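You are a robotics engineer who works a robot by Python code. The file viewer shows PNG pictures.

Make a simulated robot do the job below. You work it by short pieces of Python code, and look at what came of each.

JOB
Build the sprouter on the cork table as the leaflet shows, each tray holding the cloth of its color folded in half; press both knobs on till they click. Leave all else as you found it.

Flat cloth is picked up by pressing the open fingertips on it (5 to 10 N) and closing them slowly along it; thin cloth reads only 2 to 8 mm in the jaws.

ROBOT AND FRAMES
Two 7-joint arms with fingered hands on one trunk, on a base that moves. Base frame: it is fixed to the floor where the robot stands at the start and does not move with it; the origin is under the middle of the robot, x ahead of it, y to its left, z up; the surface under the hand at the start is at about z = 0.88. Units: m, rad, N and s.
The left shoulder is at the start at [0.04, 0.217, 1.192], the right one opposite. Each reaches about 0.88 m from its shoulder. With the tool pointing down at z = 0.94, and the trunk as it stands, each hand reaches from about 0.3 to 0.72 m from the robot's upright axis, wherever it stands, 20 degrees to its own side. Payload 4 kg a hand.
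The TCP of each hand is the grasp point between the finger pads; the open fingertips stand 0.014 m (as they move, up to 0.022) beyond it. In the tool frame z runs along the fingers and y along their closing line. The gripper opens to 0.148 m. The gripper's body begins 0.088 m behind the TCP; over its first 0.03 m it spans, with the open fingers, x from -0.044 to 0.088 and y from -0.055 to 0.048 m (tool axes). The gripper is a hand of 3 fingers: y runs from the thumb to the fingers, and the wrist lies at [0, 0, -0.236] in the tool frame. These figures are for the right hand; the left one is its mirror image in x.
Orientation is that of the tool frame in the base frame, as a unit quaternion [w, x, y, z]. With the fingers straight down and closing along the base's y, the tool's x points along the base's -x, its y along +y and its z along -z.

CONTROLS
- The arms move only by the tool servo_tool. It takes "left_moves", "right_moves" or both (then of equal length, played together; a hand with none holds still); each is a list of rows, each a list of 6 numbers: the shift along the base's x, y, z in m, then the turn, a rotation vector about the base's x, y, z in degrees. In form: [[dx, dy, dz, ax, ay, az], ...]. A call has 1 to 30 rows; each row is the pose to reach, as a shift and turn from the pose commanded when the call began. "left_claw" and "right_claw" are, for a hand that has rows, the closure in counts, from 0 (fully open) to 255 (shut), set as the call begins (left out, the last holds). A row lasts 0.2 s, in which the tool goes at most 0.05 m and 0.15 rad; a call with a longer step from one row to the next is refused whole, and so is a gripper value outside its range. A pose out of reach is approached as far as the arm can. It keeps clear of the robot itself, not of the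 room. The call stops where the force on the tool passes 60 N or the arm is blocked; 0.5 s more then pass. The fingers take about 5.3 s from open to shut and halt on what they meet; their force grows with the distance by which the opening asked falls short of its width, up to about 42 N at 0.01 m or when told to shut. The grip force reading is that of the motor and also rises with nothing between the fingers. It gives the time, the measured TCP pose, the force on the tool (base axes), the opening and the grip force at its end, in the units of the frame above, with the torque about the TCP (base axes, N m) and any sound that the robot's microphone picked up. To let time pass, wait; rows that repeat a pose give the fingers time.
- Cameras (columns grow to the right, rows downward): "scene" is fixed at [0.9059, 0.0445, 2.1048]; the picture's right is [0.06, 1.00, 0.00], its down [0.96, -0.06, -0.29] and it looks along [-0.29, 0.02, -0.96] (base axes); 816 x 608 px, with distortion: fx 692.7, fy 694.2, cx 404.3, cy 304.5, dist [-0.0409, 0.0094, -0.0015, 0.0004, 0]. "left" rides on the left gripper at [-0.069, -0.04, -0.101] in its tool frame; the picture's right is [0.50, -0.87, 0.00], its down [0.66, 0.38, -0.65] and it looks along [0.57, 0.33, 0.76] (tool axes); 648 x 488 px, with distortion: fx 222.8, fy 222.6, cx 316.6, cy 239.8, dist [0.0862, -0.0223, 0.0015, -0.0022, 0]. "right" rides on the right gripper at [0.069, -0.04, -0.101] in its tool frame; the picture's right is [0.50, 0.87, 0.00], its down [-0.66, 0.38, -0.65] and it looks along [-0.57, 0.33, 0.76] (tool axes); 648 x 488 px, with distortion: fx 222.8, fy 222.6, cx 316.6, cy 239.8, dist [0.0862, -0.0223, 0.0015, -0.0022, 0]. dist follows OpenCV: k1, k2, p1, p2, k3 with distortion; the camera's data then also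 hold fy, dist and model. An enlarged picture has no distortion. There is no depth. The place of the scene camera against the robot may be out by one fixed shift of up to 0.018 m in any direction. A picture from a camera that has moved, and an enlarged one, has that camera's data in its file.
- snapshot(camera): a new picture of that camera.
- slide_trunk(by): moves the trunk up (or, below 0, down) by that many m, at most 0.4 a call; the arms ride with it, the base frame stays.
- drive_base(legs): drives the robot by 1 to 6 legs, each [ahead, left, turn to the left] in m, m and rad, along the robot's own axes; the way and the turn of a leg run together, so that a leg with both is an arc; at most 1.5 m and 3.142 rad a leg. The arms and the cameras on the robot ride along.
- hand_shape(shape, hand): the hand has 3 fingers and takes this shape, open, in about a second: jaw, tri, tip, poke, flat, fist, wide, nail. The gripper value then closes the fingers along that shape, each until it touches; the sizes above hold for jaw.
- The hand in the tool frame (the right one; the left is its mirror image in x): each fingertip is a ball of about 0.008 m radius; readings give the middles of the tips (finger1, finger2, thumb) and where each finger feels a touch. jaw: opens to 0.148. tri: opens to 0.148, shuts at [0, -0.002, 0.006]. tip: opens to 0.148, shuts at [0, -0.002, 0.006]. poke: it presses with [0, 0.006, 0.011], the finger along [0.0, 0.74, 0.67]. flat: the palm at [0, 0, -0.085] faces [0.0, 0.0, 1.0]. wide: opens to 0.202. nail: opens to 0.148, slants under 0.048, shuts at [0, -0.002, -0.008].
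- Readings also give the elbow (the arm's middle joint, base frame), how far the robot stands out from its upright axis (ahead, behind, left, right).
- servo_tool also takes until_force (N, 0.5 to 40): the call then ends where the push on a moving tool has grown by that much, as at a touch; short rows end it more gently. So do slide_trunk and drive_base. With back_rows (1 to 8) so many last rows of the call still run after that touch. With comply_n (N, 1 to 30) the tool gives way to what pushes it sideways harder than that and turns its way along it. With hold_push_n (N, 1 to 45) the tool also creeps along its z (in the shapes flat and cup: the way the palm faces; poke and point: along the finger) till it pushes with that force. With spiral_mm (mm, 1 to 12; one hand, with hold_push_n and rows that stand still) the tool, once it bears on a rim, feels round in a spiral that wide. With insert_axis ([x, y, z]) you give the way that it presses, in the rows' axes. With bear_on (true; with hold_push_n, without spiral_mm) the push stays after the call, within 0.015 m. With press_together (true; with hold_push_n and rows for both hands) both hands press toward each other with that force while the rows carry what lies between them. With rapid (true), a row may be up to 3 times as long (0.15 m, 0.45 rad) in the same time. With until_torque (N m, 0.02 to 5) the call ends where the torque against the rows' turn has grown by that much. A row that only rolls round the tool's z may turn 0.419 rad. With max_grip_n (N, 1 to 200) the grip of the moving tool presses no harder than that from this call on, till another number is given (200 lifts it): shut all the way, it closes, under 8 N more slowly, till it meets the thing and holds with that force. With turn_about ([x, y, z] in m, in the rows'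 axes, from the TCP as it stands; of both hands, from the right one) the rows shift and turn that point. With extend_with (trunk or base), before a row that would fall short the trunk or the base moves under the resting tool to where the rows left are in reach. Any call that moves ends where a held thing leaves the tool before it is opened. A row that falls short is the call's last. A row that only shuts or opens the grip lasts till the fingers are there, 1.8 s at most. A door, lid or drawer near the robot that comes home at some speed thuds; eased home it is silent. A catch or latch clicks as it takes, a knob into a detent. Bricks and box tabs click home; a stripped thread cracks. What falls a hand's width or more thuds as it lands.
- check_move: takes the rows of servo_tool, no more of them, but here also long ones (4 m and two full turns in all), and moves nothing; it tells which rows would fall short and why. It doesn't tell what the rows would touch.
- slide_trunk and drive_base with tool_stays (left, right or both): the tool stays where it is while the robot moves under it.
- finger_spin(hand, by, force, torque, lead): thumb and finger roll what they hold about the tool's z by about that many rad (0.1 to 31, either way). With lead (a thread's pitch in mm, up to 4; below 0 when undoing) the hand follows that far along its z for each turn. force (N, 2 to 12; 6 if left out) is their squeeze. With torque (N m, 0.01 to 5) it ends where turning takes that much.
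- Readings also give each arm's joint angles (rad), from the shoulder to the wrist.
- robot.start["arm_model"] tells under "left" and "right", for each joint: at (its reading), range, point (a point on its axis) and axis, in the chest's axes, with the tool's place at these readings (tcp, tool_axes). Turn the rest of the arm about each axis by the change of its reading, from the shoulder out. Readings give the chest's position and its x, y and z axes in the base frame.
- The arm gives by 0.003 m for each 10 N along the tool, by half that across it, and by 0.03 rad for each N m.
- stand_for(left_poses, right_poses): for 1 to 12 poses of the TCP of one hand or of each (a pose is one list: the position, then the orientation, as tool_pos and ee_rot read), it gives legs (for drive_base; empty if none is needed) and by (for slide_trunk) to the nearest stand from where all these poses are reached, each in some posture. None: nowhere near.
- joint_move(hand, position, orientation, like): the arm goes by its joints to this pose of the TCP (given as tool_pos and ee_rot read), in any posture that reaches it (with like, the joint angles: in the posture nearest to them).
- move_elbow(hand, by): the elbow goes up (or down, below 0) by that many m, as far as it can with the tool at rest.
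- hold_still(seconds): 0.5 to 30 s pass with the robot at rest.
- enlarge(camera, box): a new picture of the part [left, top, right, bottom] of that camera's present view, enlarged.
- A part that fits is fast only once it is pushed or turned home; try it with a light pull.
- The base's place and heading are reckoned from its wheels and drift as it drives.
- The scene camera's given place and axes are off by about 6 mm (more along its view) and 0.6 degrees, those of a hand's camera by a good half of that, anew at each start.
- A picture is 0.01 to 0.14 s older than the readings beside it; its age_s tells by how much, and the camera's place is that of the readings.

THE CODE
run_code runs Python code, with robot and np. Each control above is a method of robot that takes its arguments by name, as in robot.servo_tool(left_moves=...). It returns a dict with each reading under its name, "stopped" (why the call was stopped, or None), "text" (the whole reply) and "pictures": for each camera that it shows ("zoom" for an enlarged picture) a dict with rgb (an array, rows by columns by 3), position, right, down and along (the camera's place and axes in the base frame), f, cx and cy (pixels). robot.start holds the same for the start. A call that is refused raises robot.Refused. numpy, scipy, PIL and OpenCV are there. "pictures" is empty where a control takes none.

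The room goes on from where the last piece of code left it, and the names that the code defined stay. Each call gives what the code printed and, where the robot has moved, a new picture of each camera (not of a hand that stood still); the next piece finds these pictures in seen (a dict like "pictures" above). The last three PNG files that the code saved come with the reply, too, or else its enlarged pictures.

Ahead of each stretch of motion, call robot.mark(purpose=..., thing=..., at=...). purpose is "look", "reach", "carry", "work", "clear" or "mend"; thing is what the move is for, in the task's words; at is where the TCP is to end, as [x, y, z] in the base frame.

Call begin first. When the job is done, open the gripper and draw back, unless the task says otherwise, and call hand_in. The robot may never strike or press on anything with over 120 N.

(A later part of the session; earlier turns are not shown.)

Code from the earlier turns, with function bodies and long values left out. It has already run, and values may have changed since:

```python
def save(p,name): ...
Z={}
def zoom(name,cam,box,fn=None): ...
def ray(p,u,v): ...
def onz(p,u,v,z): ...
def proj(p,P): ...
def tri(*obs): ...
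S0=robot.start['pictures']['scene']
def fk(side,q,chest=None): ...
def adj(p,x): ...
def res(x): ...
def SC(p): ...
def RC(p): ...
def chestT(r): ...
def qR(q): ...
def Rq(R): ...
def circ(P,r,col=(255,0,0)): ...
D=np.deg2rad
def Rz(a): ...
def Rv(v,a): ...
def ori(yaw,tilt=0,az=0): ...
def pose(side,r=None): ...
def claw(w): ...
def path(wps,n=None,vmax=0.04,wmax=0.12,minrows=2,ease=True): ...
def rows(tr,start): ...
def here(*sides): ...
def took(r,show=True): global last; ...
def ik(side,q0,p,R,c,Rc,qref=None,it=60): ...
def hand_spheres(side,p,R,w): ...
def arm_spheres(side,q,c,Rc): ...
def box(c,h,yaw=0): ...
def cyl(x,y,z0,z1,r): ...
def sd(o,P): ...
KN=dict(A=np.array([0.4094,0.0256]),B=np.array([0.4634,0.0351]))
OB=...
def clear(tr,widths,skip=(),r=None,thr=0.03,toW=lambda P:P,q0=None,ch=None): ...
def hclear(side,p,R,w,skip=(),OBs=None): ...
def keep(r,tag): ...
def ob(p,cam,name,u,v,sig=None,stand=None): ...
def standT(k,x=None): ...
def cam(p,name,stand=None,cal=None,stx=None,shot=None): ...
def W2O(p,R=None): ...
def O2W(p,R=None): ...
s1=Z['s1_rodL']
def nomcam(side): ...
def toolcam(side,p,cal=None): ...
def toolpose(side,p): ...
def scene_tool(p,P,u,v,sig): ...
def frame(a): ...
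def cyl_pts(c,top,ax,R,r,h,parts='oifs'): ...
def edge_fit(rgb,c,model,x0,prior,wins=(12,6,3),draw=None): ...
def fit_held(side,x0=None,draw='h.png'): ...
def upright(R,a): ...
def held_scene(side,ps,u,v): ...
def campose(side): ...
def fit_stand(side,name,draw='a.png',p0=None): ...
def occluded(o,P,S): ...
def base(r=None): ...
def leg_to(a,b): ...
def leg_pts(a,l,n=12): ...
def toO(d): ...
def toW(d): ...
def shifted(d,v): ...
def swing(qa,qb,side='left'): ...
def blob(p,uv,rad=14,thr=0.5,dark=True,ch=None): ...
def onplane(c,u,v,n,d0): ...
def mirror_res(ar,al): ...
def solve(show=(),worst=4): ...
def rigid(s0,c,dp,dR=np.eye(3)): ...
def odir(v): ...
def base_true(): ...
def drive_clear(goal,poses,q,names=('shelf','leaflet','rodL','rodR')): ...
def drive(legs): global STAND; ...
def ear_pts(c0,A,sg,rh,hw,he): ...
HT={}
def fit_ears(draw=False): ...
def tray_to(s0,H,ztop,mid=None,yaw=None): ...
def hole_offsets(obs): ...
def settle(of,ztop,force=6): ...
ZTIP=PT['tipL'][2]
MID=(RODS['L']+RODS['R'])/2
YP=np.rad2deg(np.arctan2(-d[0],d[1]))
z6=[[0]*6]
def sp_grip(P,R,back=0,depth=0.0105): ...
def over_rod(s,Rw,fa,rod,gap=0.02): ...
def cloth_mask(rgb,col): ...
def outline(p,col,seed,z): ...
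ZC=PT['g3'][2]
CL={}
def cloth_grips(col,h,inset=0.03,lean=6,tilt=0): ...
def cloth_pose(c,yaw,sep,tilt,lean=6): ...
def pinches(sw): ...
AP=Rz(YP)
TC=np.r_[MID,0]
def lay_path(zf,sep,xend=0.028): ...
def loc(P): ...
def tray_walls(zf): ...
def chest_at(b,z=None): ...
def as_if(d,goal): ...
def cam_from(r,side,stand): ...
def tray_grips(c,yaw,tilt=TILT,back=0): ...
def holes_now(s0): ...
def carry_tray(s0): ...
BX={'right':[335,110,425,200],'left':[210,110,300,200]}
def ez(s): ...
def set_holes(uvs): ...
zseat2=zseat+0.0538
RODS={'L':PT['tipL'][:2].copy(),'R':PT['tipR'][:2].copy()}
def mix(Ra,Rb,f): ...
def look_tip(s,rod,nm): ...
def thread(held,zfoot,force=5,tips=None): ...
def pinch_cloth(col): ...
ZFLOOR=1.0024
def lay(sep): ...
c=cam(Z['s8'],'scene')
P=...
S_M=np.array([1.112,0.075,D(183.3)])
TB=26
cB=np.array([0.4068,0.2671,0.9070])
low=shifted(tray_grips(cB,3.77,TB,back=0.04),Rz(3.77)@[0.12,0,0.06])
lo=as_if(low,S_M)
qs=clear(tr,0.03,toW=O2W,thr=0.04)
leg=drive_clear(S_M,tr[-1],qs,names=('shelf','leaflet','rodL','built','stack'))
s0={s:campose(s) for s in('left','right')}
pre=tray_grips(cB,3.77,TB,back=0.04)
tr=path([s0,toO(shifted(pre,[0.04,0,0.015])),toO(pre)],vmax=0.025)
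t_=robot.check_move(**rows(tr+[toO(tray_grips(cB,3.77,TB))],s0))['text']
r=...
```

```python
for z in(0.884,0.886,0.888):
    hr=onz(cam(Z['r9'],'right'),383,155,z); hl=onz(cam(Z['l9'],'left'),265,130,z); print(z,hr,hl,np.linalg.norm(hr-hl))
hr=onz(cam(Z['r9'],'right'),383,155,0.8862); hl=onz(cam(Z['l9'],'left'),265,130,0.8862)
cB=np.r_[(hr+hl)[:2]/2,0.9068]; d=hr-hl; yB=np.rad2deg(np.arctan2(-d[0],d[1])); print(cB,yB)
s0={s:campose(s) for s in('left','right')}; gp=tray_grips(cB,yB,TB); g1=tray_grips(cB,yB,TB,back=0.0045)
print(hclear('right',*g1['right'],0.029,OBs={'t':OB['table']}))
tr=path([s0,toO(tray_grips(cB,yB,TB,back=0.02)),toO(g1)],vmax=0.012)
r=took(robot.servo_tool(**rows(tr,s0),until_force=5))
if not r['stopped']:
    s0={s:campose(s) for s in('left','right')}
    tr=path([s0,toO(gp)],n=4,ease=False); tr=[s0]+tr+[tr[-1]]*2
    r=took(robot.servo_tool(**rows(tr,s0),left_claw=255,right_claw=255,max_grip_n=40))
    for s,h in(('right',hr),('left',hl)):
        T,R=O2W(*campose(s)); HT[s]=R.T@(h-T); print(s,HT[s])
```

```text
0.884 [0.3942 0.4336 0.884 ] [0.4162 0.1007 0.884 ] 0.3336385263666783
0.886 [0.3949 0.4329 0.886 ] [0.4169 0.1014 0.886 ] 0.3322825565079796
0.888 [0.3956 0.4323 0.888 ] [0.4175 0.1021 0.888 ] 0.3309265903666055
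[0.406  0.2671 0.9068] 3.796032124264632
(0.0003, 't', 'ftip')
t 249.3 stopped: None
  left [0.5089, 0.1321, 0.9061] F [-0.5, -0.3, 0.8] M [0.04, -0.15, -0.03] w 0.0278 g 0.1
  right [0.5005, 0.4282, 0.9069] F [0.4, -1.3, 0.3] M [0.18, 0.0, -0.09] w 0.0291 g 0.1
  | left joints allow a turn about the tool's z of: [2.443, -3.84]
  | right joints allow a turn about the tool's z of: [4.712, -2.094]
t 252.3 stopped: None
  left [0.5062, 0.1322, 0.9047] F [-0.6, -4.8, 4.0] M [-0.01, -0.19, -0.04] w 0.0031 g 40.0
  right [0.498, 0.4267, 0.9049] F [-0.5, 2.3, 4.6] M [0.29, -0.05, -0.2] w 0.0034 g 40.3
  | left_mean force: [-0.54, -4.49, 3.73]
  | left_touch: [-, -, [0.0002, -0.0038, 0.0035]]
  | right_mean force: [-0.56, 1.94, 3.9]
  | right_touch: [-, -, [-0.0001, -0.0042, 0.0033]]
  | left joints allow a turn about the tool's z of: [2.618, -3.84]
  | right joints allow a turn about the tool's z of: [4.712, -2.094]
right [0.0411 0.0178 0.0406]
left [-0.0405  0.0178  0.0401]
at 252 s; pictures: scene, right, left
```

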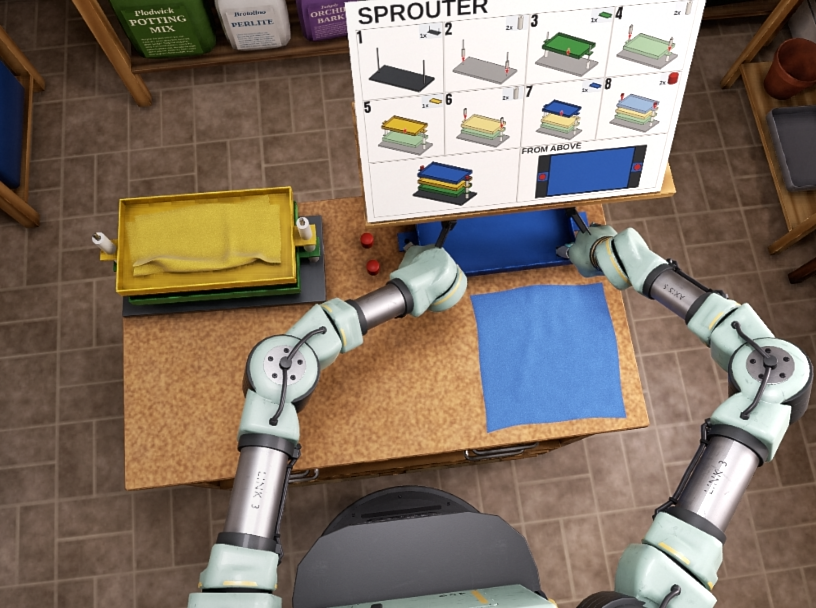

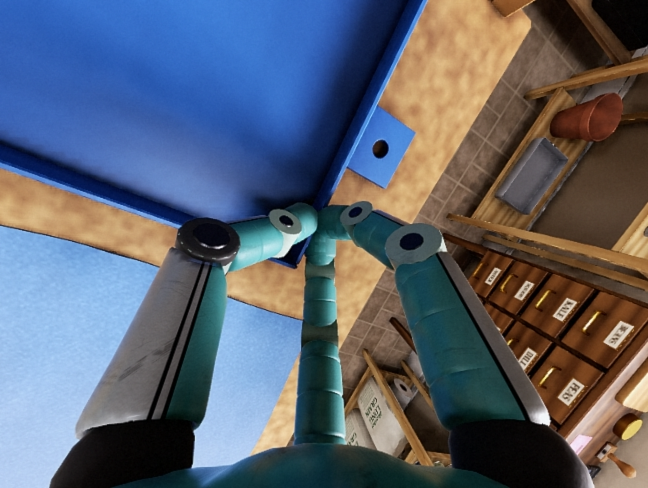

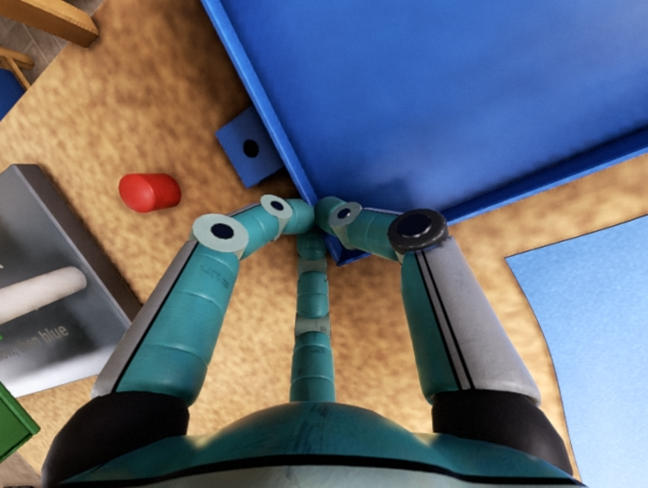

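```python
robot.mark(purpose='carry',thing='blue tray onto the rods',at=list(map(float,toO(tray_grips(np.r_[MID,1.077],YP,TB))['right'][0])))
e=odir(Rz(yB)@[0,0.001,0])
zs=(0.003,0.008,0.014,0.019)
r=took(robot.servo_tool(left_moves=[[*map(float,-e[:2]),z,0,0,0] for z in zs],right_moves=[[*map(float,e[:2]),z,0,0,0] for z in zs]))
zoom('a','right',BX['right']);zoom('b','left',BX['left'])
for s,nm in(('right','a'),('left','b')): print(proj(toolcam(s,Z[nm]),HT[s]))
```

```text
t 253.7 stopped: None
  left [0.506, 0.132, 0.9206] F [-0.3, -3.6, -0.2] M [-0.06, -0.23, -0.05] w 0.0031 g 39.9
  right [0.4979, 0.4265, 0.9203] F [-0.1, 0.8, -0.9] M [0.38, -0.08, -0.25] w 0.0034 g 40.4
  | left_touch: [-, -, [0.0, -0.0033, 0.004]]
  | right_touch: [-, -, [0.0009, -0.0048, 0.0038]]
  | left joints allow a turn about the tool's z of: [2.443, -3.84]
  | right joints allow a turn about the tool's z of: [4.712, -1.92]
[316.3178 242.7035]
[317.7813 215.7815]
at 254 s; pictures: scene, right, left, a.png, b.png
```

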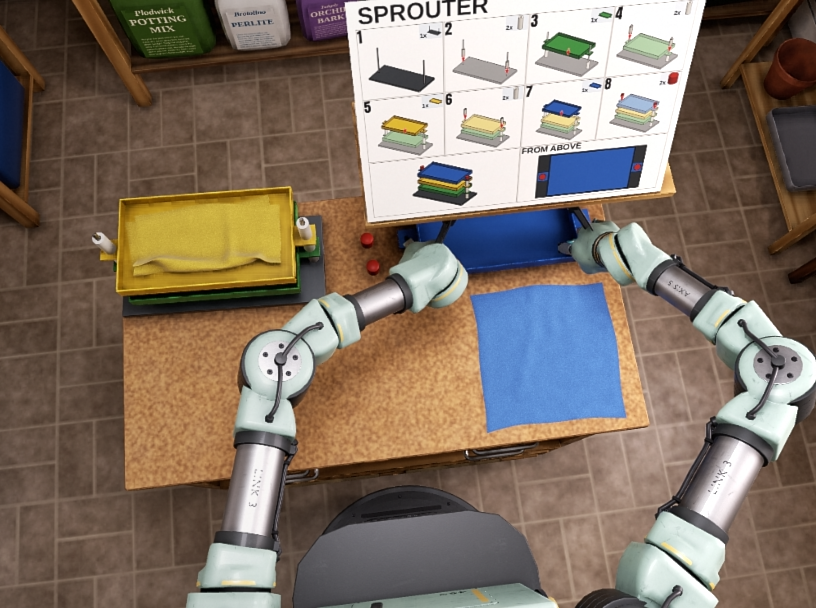

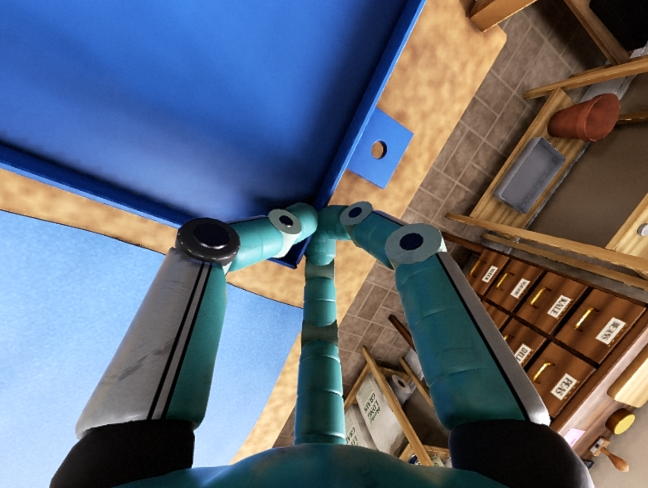

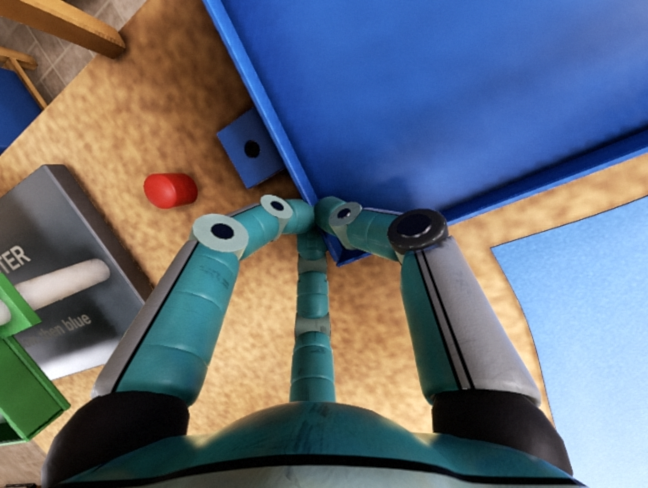

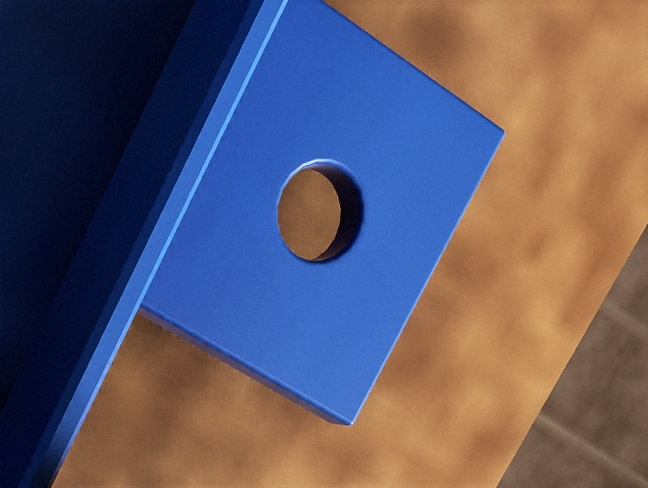

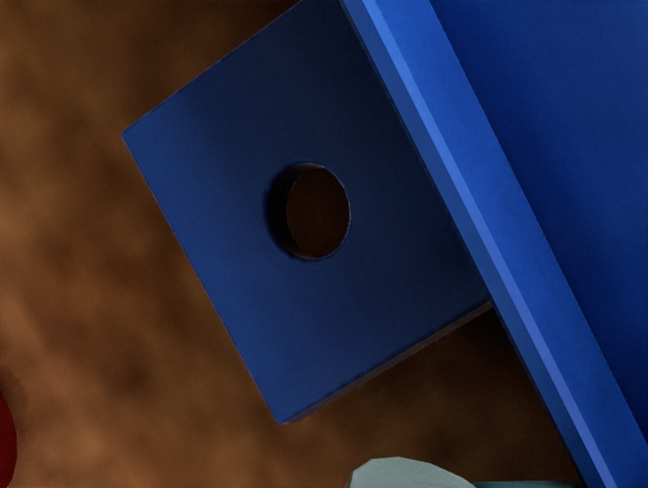

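```python
H=set_holes({'right':(321,211),'left':(308,211)})
s0={s:campose(s) for s in('left','right')}
H=holes_now(s0); m=(H['left']+H['right'])/2; d=H['right']-H['left']; y0=np.rad2deg(np.arctan2(-d[0],d[1])); sw=toW(s0)
at=lambda P,f:toO(rigid(sw,m,np.array(P)-m,Rz((YP-y0)*f)))
tr=path([s0,at(m+[0.06,0.003,0.035],0),at([0.535,0.245,1.02],0),at([0.56,0.16,1.104],0.1),at([0.56,-0.12,1.108],0.8),at([0.51,-0.222,1.106],1),at([*MID,ZTIP+0.022],1)],vmax=0.036)
print(len(tr)); clear(tr,0.004,toW=O2W,skip=('stack',),thr=0.04)
t_=robot.check_move(**rows(tr,s0))['text']; print(t_.split('\n')[0])
if t_.startswith('every row') and len(tr)<=30:
    r=took(robot.servo_tool(**rows(tr,s0)))
    zoom('a','right',BX['right']);zoom('b','left',BX['left']);zoom('c','scene',[70,160,340,300])
```

```text
{'right': array([0.3922, 0.4311, 0.9013]), 'left': array([0.4159, 0.1007, 0.902 ])} 0.3312881526276134
25
left ik err 0.0001 q [ 1.87  0.99 -1.88  1.37 -1.92  1.32 -1.59]
right ik err 0.0001 q [ 1.84 -0.25 -1.87  0.96 -2.03  1.53 -0.73]
 clear: {'l-shelf': (0.033, 'body236', 0), 'l-table': (0.023, 'ftip', 0), 'r-shelf': (0.033, 'body236', 0), 'r-table': (0.022, 'ftip', 0)}
every row is in reach
t 259.3 stopped: None
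  left [0.5264, -0.3812, 1.1154] F [-0.5, -4.1, -0.1] M [-0.03, -0.21, -0.05] w 0.0029 g 40.4
  right [0.532, -0.087, 1.1158] F [0.5, 1.8, -0.4] M [0.33, -0.05, -0.18] w 0.0034 g 40.2
  | left_touch: [-, -, [0.0007, -0.0048, 0.0038]]
  | right_touch: [-, -, [0.0003, -0.0044, 0.0035]]
  | left joints allow a turn about the tool's z of: [1.396, -4.712]
  | right joints allow a turn about the tool's z of: [4.014, -2.269]
at 259 s; pictures: scene, right, left, a.png, b.png, c.png
```

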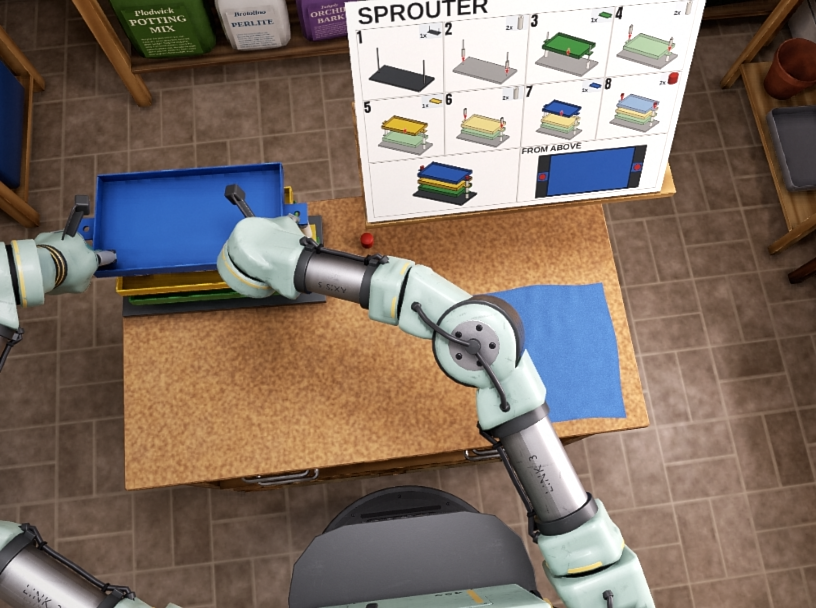

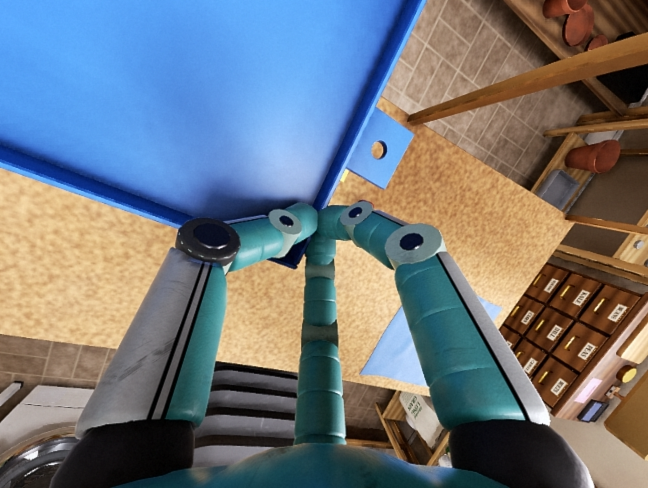

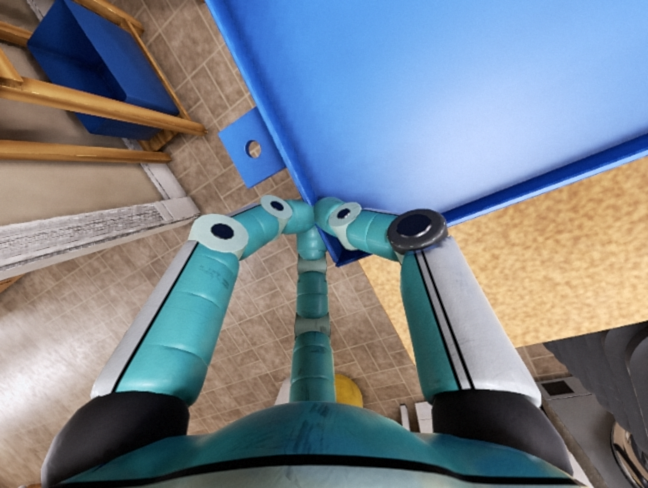

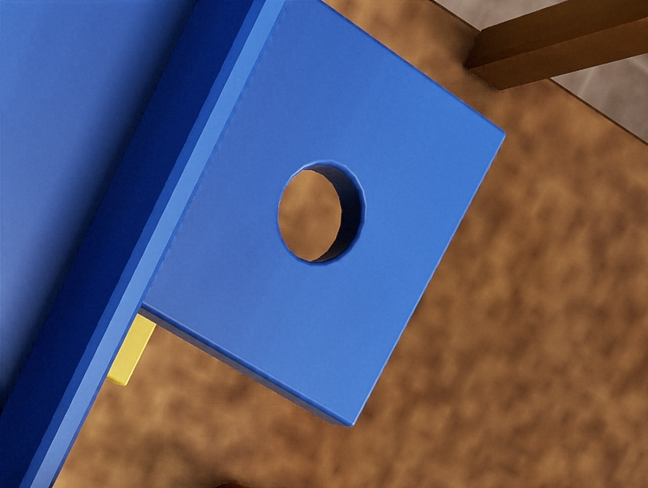

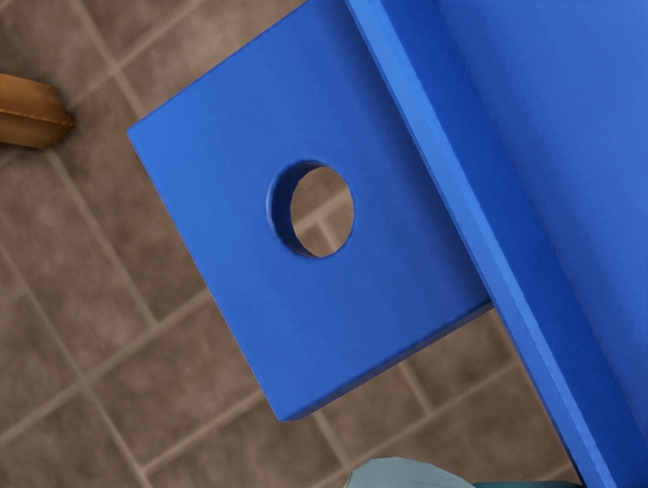

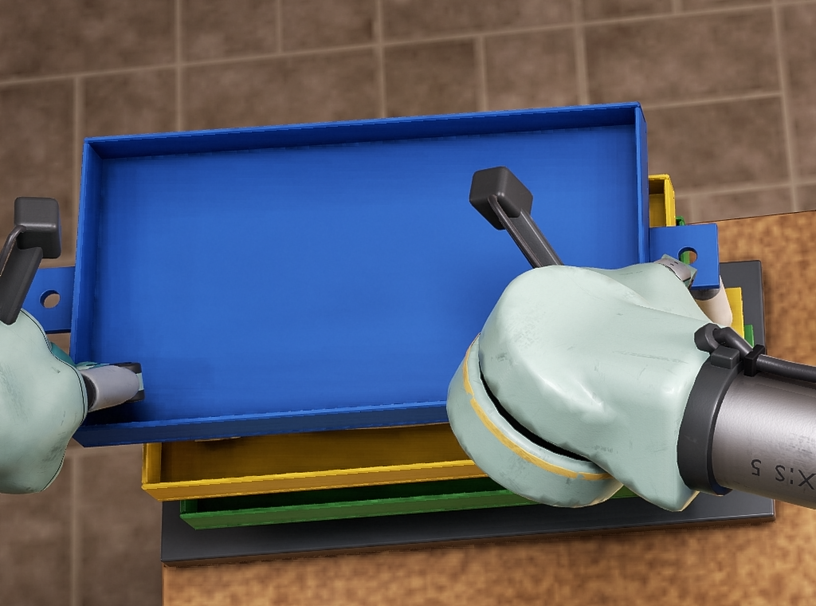

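```python
H=set_holes({'right':(321.5,212),'left':(311,209)})
cs=cam(Z['c'],'scene'); Hs={'left':onz(cs,50,299,H['left'][2]),'right':onz(cs,688,256,H['right'][2])}; print(Hs,RODS)
Hm={s:0.35*H[s]+0.65*Hs[s] for s in H}
s0={s:campose(s) for s in('left','right')}
tr=path([s0,tray_to(s0,Hm,ZTIP+0.015),tray_to(s0,Hm,ZTIP+0.007)],vmax=0.006,ease=False)
r=took(robot.servo_tool(**rows(tr,s0),until_force=5),False); print(r['stopped'])
zoom('a','right',BX['right']);zoom('b','left',BX['left'])
```

```text
{'right': array([ 0.4451, -0.0778,  1.0967]), 'left': array([ 0.4533, -0.4091,  1.0971])} 0.33143729794797244
{'left': array([ 0.4513, -0.4084,  1.0971]), 'right': array([ 0.4443, -0.0771,  1.0967])} {'L': array([ 0.4437, -0.0741]), 'R': array([ 0.4514, -0.4061])}
None
at 261 s; pictures: scene, right, left, a.png, b.png
```

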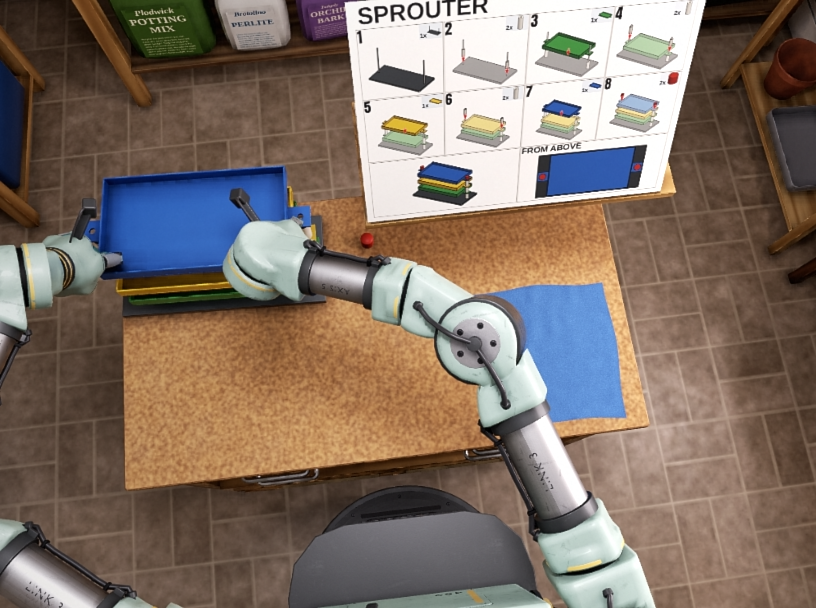

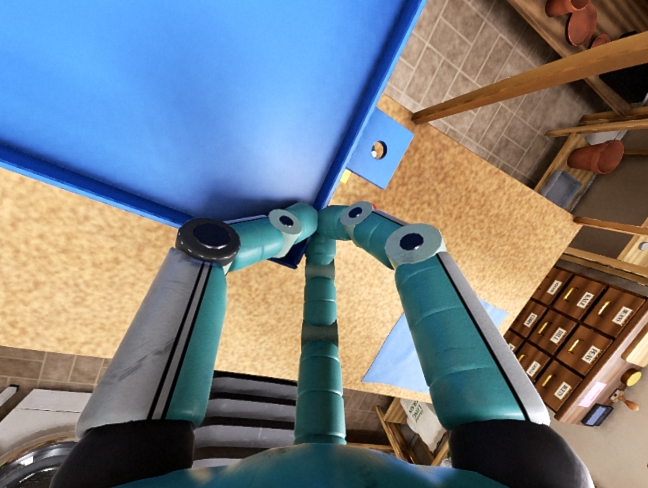

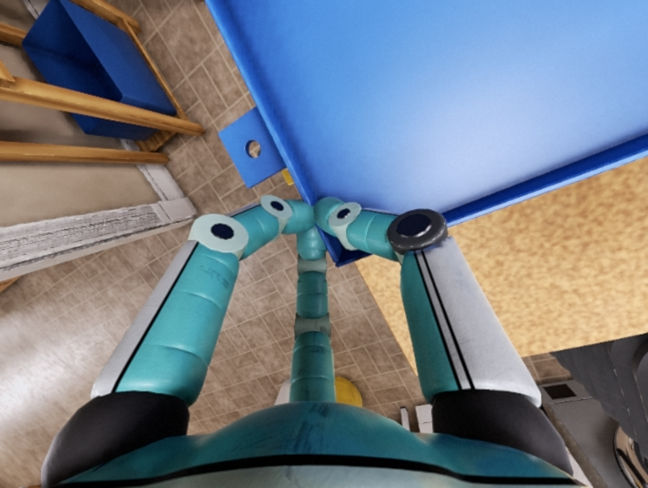

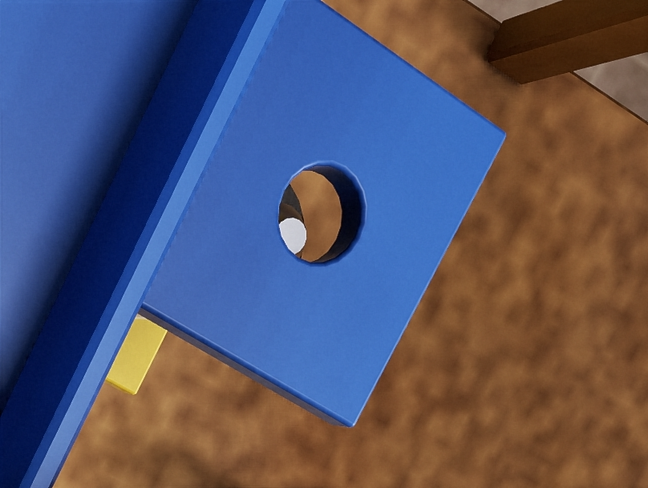

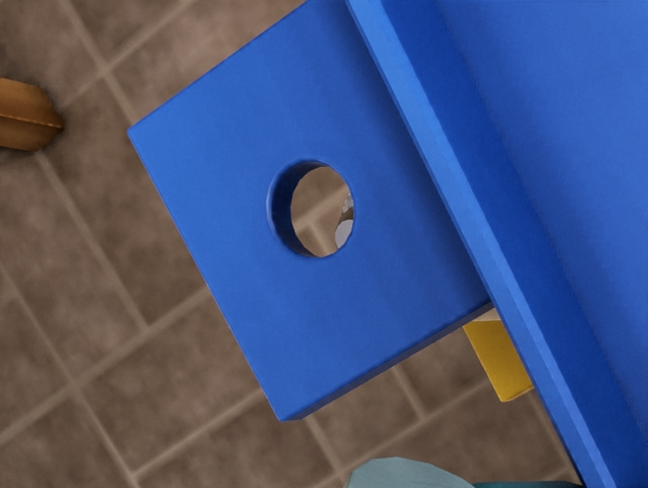

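```python
of=hole_offsets([('right',Z['a'],(291,236),(322,213)),('left',Z['b'],(351,238),(311,208))])
ob(Z['a'],'right','tipL',291,236,2.5); ob(Z['b'],'left','tipR',351,238,3)
zseat3=zseat2+0.0538; print(zseat3)
def settle(of,ztop,force=6):
    s0={s:campose(s) for s in('left','right')}; (t1,h1),(t2,h2)=of
    m=(h1+h2)/2; a=np.arctan2(*(t1-t2)[[1,0]])-np.arctan2(*(h1-h2)[[1,0]]); dxy=((t1+t2)/2-m)*[1,1,0]; print('shift',dxy,'turn',np.rad2deg(a))
    at=lambda z:toO(rigid(toW(s0),m,dxy+[0,0,z-m[2]],Rz(np.rad2deg(a))))
    tr=[at(m[2]-0.0005)]+path([at(m[2]-0.0005),at(ztop+0.005)],vmax=0.004,ease=False)+path([at(ztop+0.005),at(ztop)],vmax=0.002,ease=False)
    return took(robot.servo_tool(**rows(tr,s0),until_force=force))
if max(np.linalg.norm((t-h)[:2]) for t,h in of)<0.005: r=settle(of,zseat3-0.0005)
solve(worst=2)
```

```text
right tip [ 0.4449 -0.0737  1.074 ] hole [ 0.4433 -0.0749  1.0817] off [ 0.0016  0.0012 -0.0077]
left tip [ 0.454  -0.4063  1.074 ] hole [ 0.4511 -0.4061  1.0813] off [ 0.0029 -0.0003 -0.0072]
1.0571905178926488
shift [ 0.0023  0.0005 -0.    ] turn 0.2229448459206647
t 262.9 stopped: None
  left [0.5283, -0.3774, 1.0775] F [-0.8, -5.1, 3.4] M [-0.03, -0.18, -0.04] w 0.0029 g 39.7
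  right [0.5328, -0.0833, 1.0778] F [1.0, 2.8, 2.8] M [0.29, -0.03, -0.17] w 0.0034 g 39.7
  | left_touch: [-, -, [-0.0002, -0.0047, 0.004]]
  | right_touch: [-, -, [-0.0004, -0.0051, 0.004]]
  | left joints allow a turn about the tool's z of: [1.571, -4.712]
  | right joints allow a turn about the tool's z of: [4.014, -2.269]
{'scene': [-0.0072, 0.008, -0.0041, 0.0121, -0.0068, -0.0008], 'right': [-0.0012, -0.001, 0.0058, 0.0017, -0.0002, 0.0003], 'left': [0.0011, 0.002, 0.0047, -0.0041, 0.006, -0.0009]}
stand 6 [-0.0363  0.012   0.0323 -0.0001] [0.0007 0.0014 0.002  0.0005]
worst [(3.1, 'y2', 'right'), (2.0, 'tr_fL', 'right')]
at 263 s; pictures: scene, right, left
```

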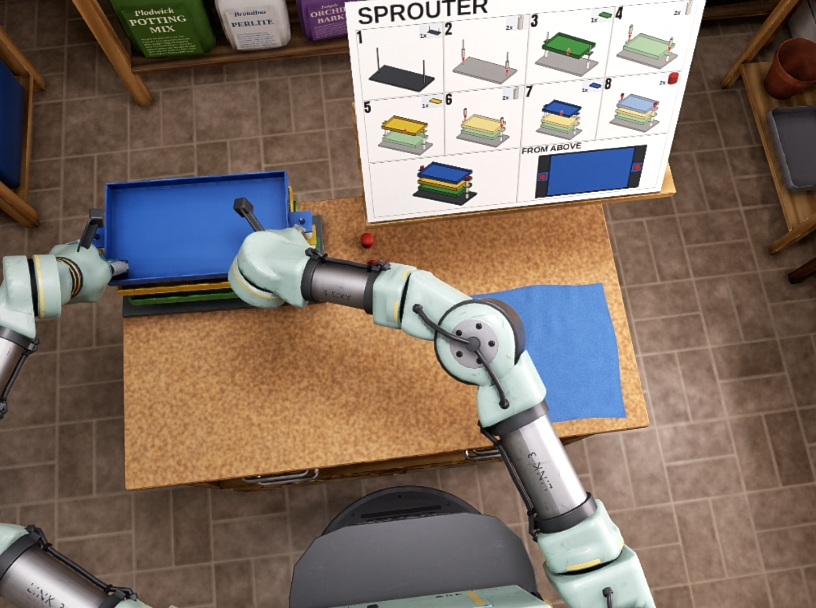

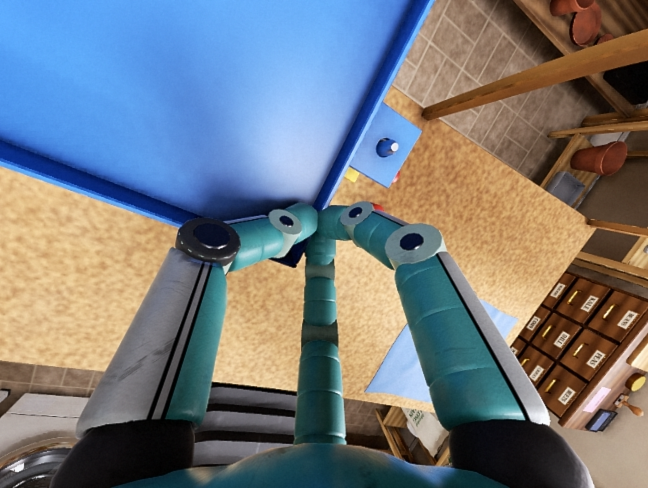

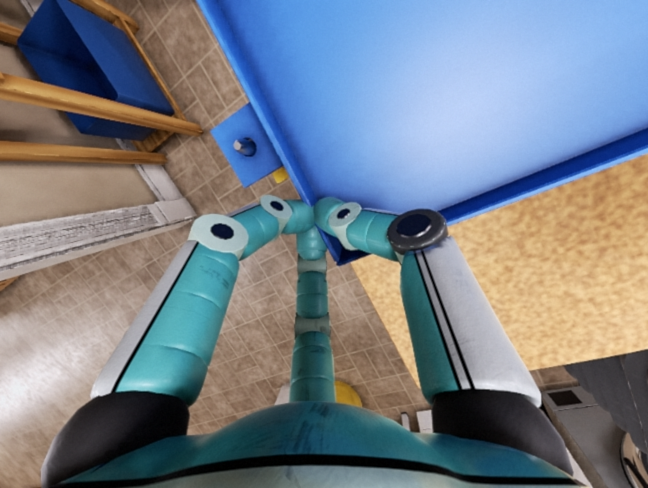

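```python
OB.pop('stack',None)
OB['built']=box([*MID,1.012],[0.0815,0.145,0.067],YP); OB['ears']=box([*MID,1.002],[0.018,0.1815,0.057],YP)
_cg=cloth_grips
def cloth_grips(col,h,**k):
    g=_cg(col,h,**k); g['right']=(g['right'][0]+[0.003,0,0],g['right'][1]); return g
s0={s:campose(s) for s in('left','right')}; sw=toW(s0); pre=cloth_grips('blue',0.008)
w1={s:(sw[s][0]+[0.012,0,0.036],sw[s][1]) for s in sw}
w2={'left':(np.array([0.615,-0.30,1.125]),mix(sw['left'][1],pre['left'][1],0.2)),'right':(np.array([0.62,-0.02,1.125]),mix(sw['right'][1],pre['right'][1],0.2))}
w3={'left':(np.array([0.665,0.08,1.02]),mix(sw['left'][1],pre['left'][1],0.75)),'right':(np.array([0.665,0.31,1.02]),mix(sw['right'][1],pre['right'][1],0.75))}
tr=path([s0,toO(w1),toO(w2),toO(w3),toO(cloth_grips('blue',0.045)),toO(pre)],vmax=0.042); print(len(tr)); clear(tr,(0.028,0.05),toW=O2W,skip=('built',))
t_=robot.check_move(**rows(tr,s0))['text']; print(t_.split('\n')[0])
if t_.startswith('every row'):
    robot.mark(purpose='clear',thing='blue tray',at=list(map(float,toO(w1)['right'][0])))
    r=took(robot.servo_tool(left_moves=z6,right_moves=z6,left_claw=claw(0.028),right_claw=claw(0.028)),False)
    robot.mark(purpose='reach',thing='blue cloth',at=list(map(float,toO(cloth_grips('blue',0))['right'][0])))
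    r=took(robot.servo_tool(**rows(tr,s0),left_claw=claw(0.05),right_claw=claw(0.05)))
    zoom('s12','scene',[70,150,400,320])
```

```text
22
left ik err 0.0002 q [ 1.38 -0.27 -1.77  1.09 -2.08  1.49 -0.63]
right ik err 0.0002 q [ 1.65  1.09 -2.14  1.71 -1.83  1.19 -1.32]
 clear: {'l-table': (0.006, 'ftip', 21), 'r-table': (0.006, 'ftip', 21)}
every row is in reach
t 271.2 stopped: None
  left [0.6888, 0.2562, 0.9041] F [-0.9, -0.5, 0.5] M [0.07, -0.14, -0.01] w 0.0502 g 0.0
  right [0.6888, 0.4426, 0.9042] F [-0.2, -0.7, 0.4] M [0.14, -0.06, 0.0] w 0.0491 g 0.1
  | left joints allow a turn about the tool's z of: [2.443, -4.014]
  | right joints allow a turn about the tool's z of: [4.363, -1.571]
at 271 s; pictures: scene, right, left, s12.png
```

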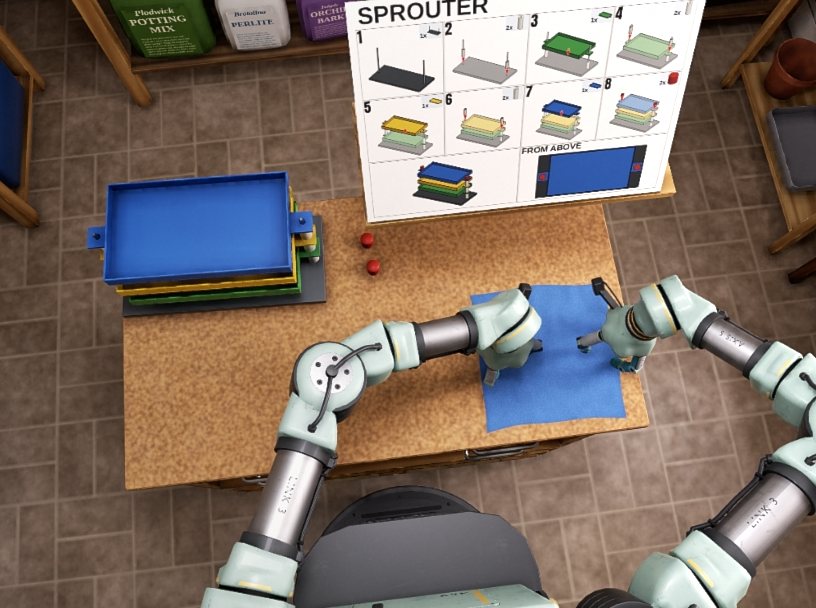

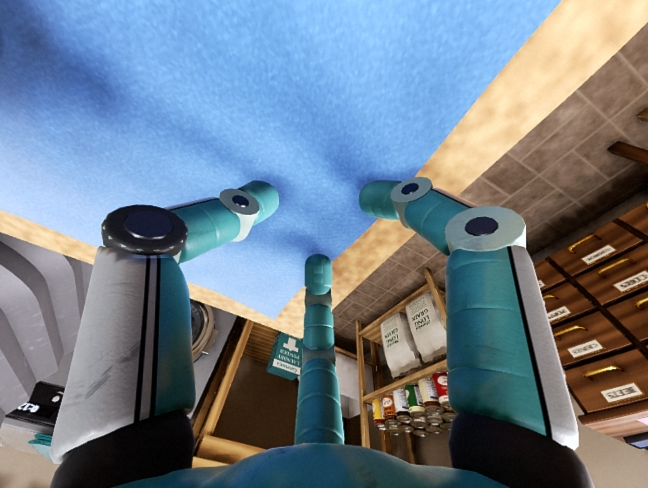

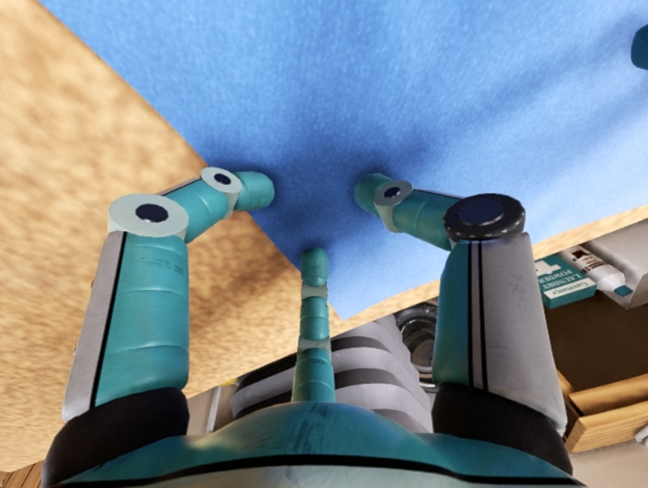

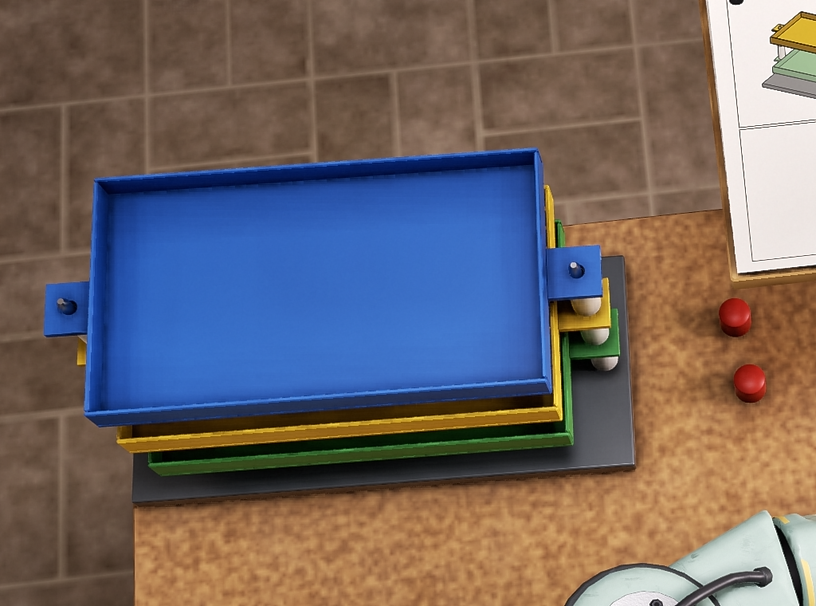

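```python
ZFLOOR=1.0568
cs=cam(Z['s12'],'scene'); print([loc(onz(cs,*uv,ZFLOOR+0.0205)).round(4) for uv in[(95,180),(539,150),(550,380),(84,412)]])
r=pinch_cloth('blue')
zoom('a','scene',[450,260,670,450])
```

```text
[array([-0.0836, -0.1459,  0.0205]), array([-0.0834,  0.1467,  0.0205]), array([0.0798, 0.1482, 0.0205]), array([ 0.0785, -0.1464,  0.0205])]
[-1.4, -0.1, 6.9] [0.3, 0.1, 8.7]
t 277.8 stopped: None
  left [0.6889, 0.2511, 0.8973] F [-1.7, 0.0, 6.0] M [0.04, -0.09, -0.02] w 0.0 g 29.9
  right [0.6903, 0.439, 0.8965] F [1.4, -1.7, 8.0] M [0.24, -0.13, -0.01] w 0.0 g 30.5
  | left_mean force: [-1.48, -0.01, 6.78]
  | right_mean force: [0.46, -1.7, 7.08]
  | left joints allow a turn about the tool's z of: [2.443, -4.014]
  | right joints allow a turn about the tool's z of: [4.363, -1.745]
at 279 s; pictures: scene, right, left, a.png
```

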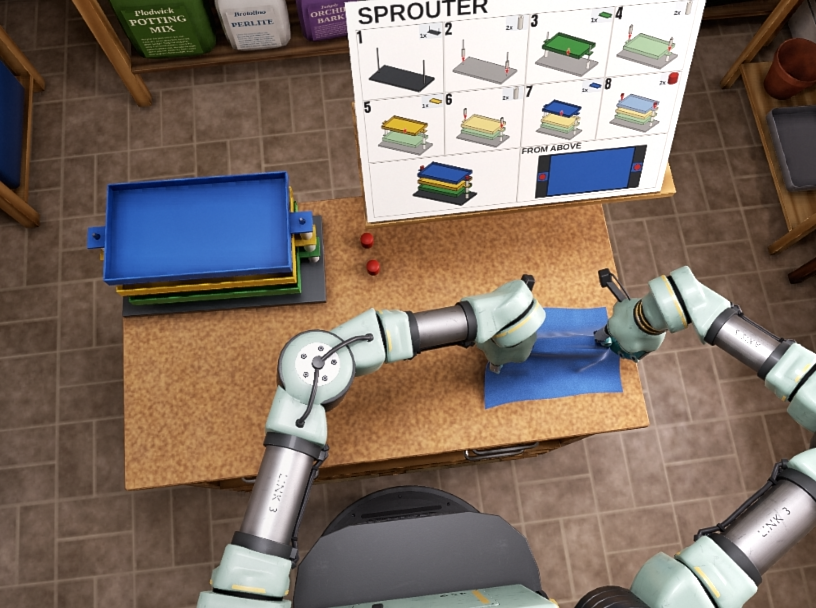

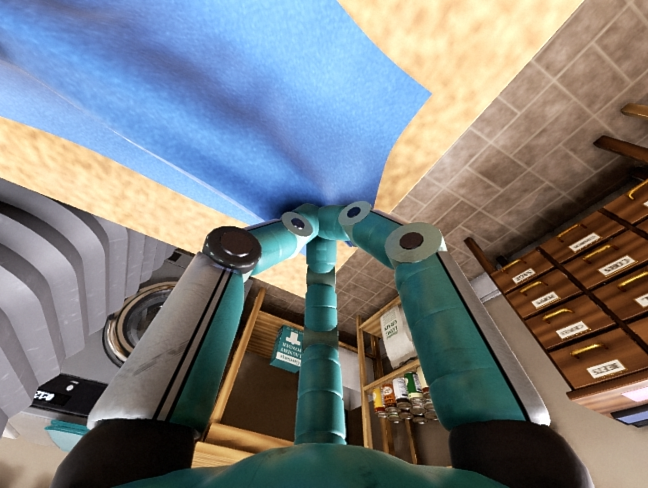

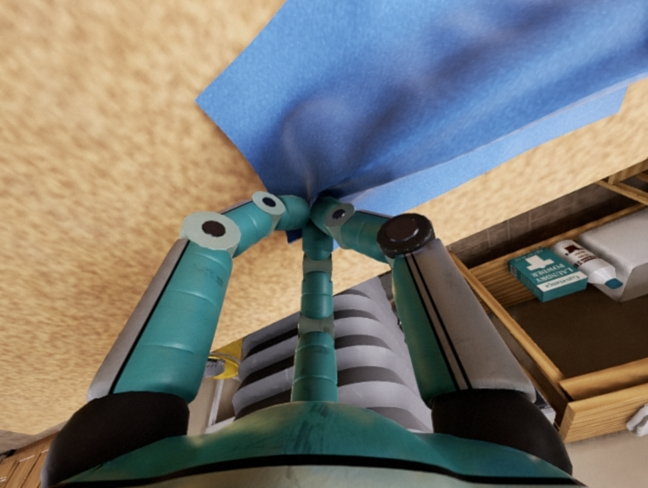

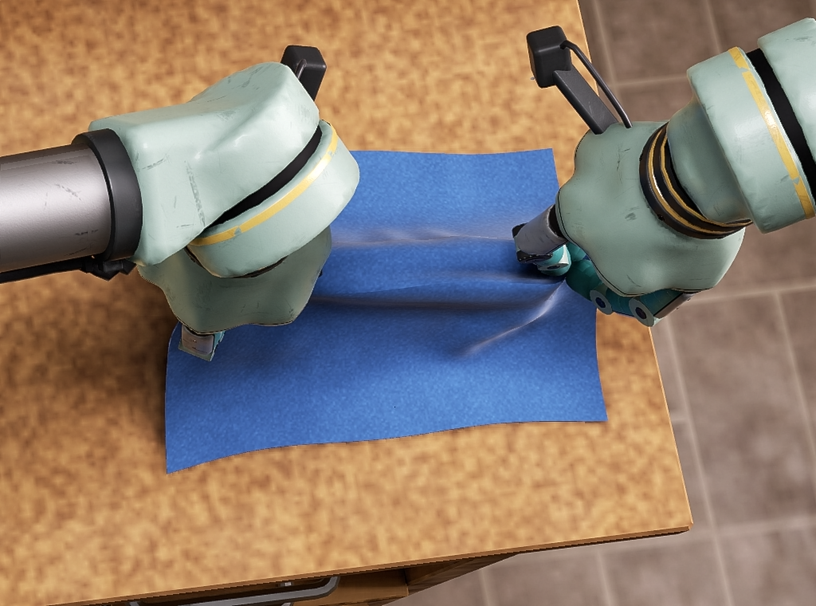

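```python
s0={s:campose(s) for s in('left','right')}; pp=pinches(toW(s0)); sep=np.linalg.norm(pp['left']-pp['right']); cm=(pp['left']+pp['right'])/2
cs=cam(Z['a'],'scene'); A=Rz(CL['blue']['yaw'])
for nm,P,s in(('nearL',onz(cs,167,472,ZC),'left'),('farL',onz(cam(seen['left'],'left'),195,101,ZC),'left'),('nearR',onz(cs,606,421,ZC),'right'),('farR',onz(cs,552,149,ZC),'right')): print(nm,(A.T@(P-pp[s])).round(4))
# knob geometry from the close view
c=cam(Z['l10_kn'],'left',4); cs=cam(s1,'scene')
for n,a,b in(('A',(151,147),(635,311)),('B',(458,350),(679,505))):
    P,e=tri((c,*a),(cs,*b)); print(n,P,e); KN[n]=P[:2]
print('dia',np.linalg.norm(onz(c,381,350,0.902)-onz(c,536,350,0.902)),np.linalg.norm(onz(cs,633,505,0.902)-onz(cs,726,505,0.902)))
o,d=ray(cs,679,571); print('foot front',o+d*(KN['B'][0]+0.012-o[0])/d[0]); o,d=ray(cs,679,543); print('rim front',o+d*(KN['B'][0]+0.012-o[0])/d[0]);o,d=ray(cs,679,462); print('rim back',o+d*(KN['B'][0]-0.012-o[0])/d[0])
```

```text
nearL [ 0.0871 -0.0337 -0.0621]
farL [-0.0756 -0.035  -0.0621]
nearR [ 0.0812  0.0275 -0.0611]
farR [-0.0784  0.0268 -0.0611]
A [0.4128 0.026  0.9017] [0.0, 0.0]
B [0.4672 0.035  0.902 ] [0.0, 0.0]
dia 0.023771381290171298 0.023940823681283547
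foot front [0.4792 0.0339 0.8848]
rim front [0.4792 0.0346 0.9067]
rim back [0.4552 0.0355 0.9014]
at 279 s; pictures: none, as the robot has not moved
```

```python
S_R=np.array([1.123,-0.10,D(183.5)])
hover=cloth_pose(TC+AP@[0.205,0.03,ZFLOOR+0.15],YP,sep,8,5); lo=as_if(hover,S_R); print({s:v[0] for s,v in lo.items()})
K=[cloth_pose([cm[0]+0.004,cm[1],1.03],CL['blue']['yaw'],sep,0),cloth_pose([0.665,0.2,1.14],CL['blue']['yaw'],sep,4,5.5),lo]
tr=path([s0]+[toO(k) for k in K],vmax=0.032); print(len(tr)); qs=clear(tr,0.0,toW=O2W,thr=0.05)
leg=drive_clear(S_R,tr[-1],qs)
t_=robot.check_move(**rows(tr,s0))['text']; print(t_.split('\n')[0])
if t_.startswith('every row'):
    robot.mark(purpose='carry',thing='folded blue cloth into the blue tray',at=list(map(float,toO(cloth_pose(TC+AP@[0.042,0,ZFLOOR+0.018],YP,sep,13))['right'][0])))
    r=took(robot.servo_tool(**rows(tr,s0)),False)
    if not r['stopped']: r=drive([leg])
```

```text
{'right': array([0.6349, 0.0694, 1.2167]), 'left': array([ 0.6384, -0.12  ,  1.2167])}
19
left ik err 0.0001 q [ 2.06  0.71 -1.69  1.82 -1.83  1.85 -1.1 ]
right ik err 0.0001 q [ 2.1   0.3  -1.74  1.69 -1.7   1.69 -0.71]
 clear: {}
leg [-0.006  0.178  0.005] {'shelf': (0.097, 'fk'), 'leaflet': (0.096, 'fk'), 'rodL': (0.225, 'ftip'), 'rodR': (0.245, 'ftip')}
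every row is in reach
t 286.8 stopped: None
  left [0.6808, -0.297, 1.2163] F [-0.6, -0.3, 0.7] M [0.08, -0.1, -0.03] w 0.0 g 29.8
  right [0.6834, -0.109, 1.2166] F [-0.3, -0.8, 0.0] M [0.1, -0.06, -0.01] w 0.0 g 29.8
stand 7 [   1.1287   -0.0969 -176.3949]
at 287 s; pictures: scene, right, left
```

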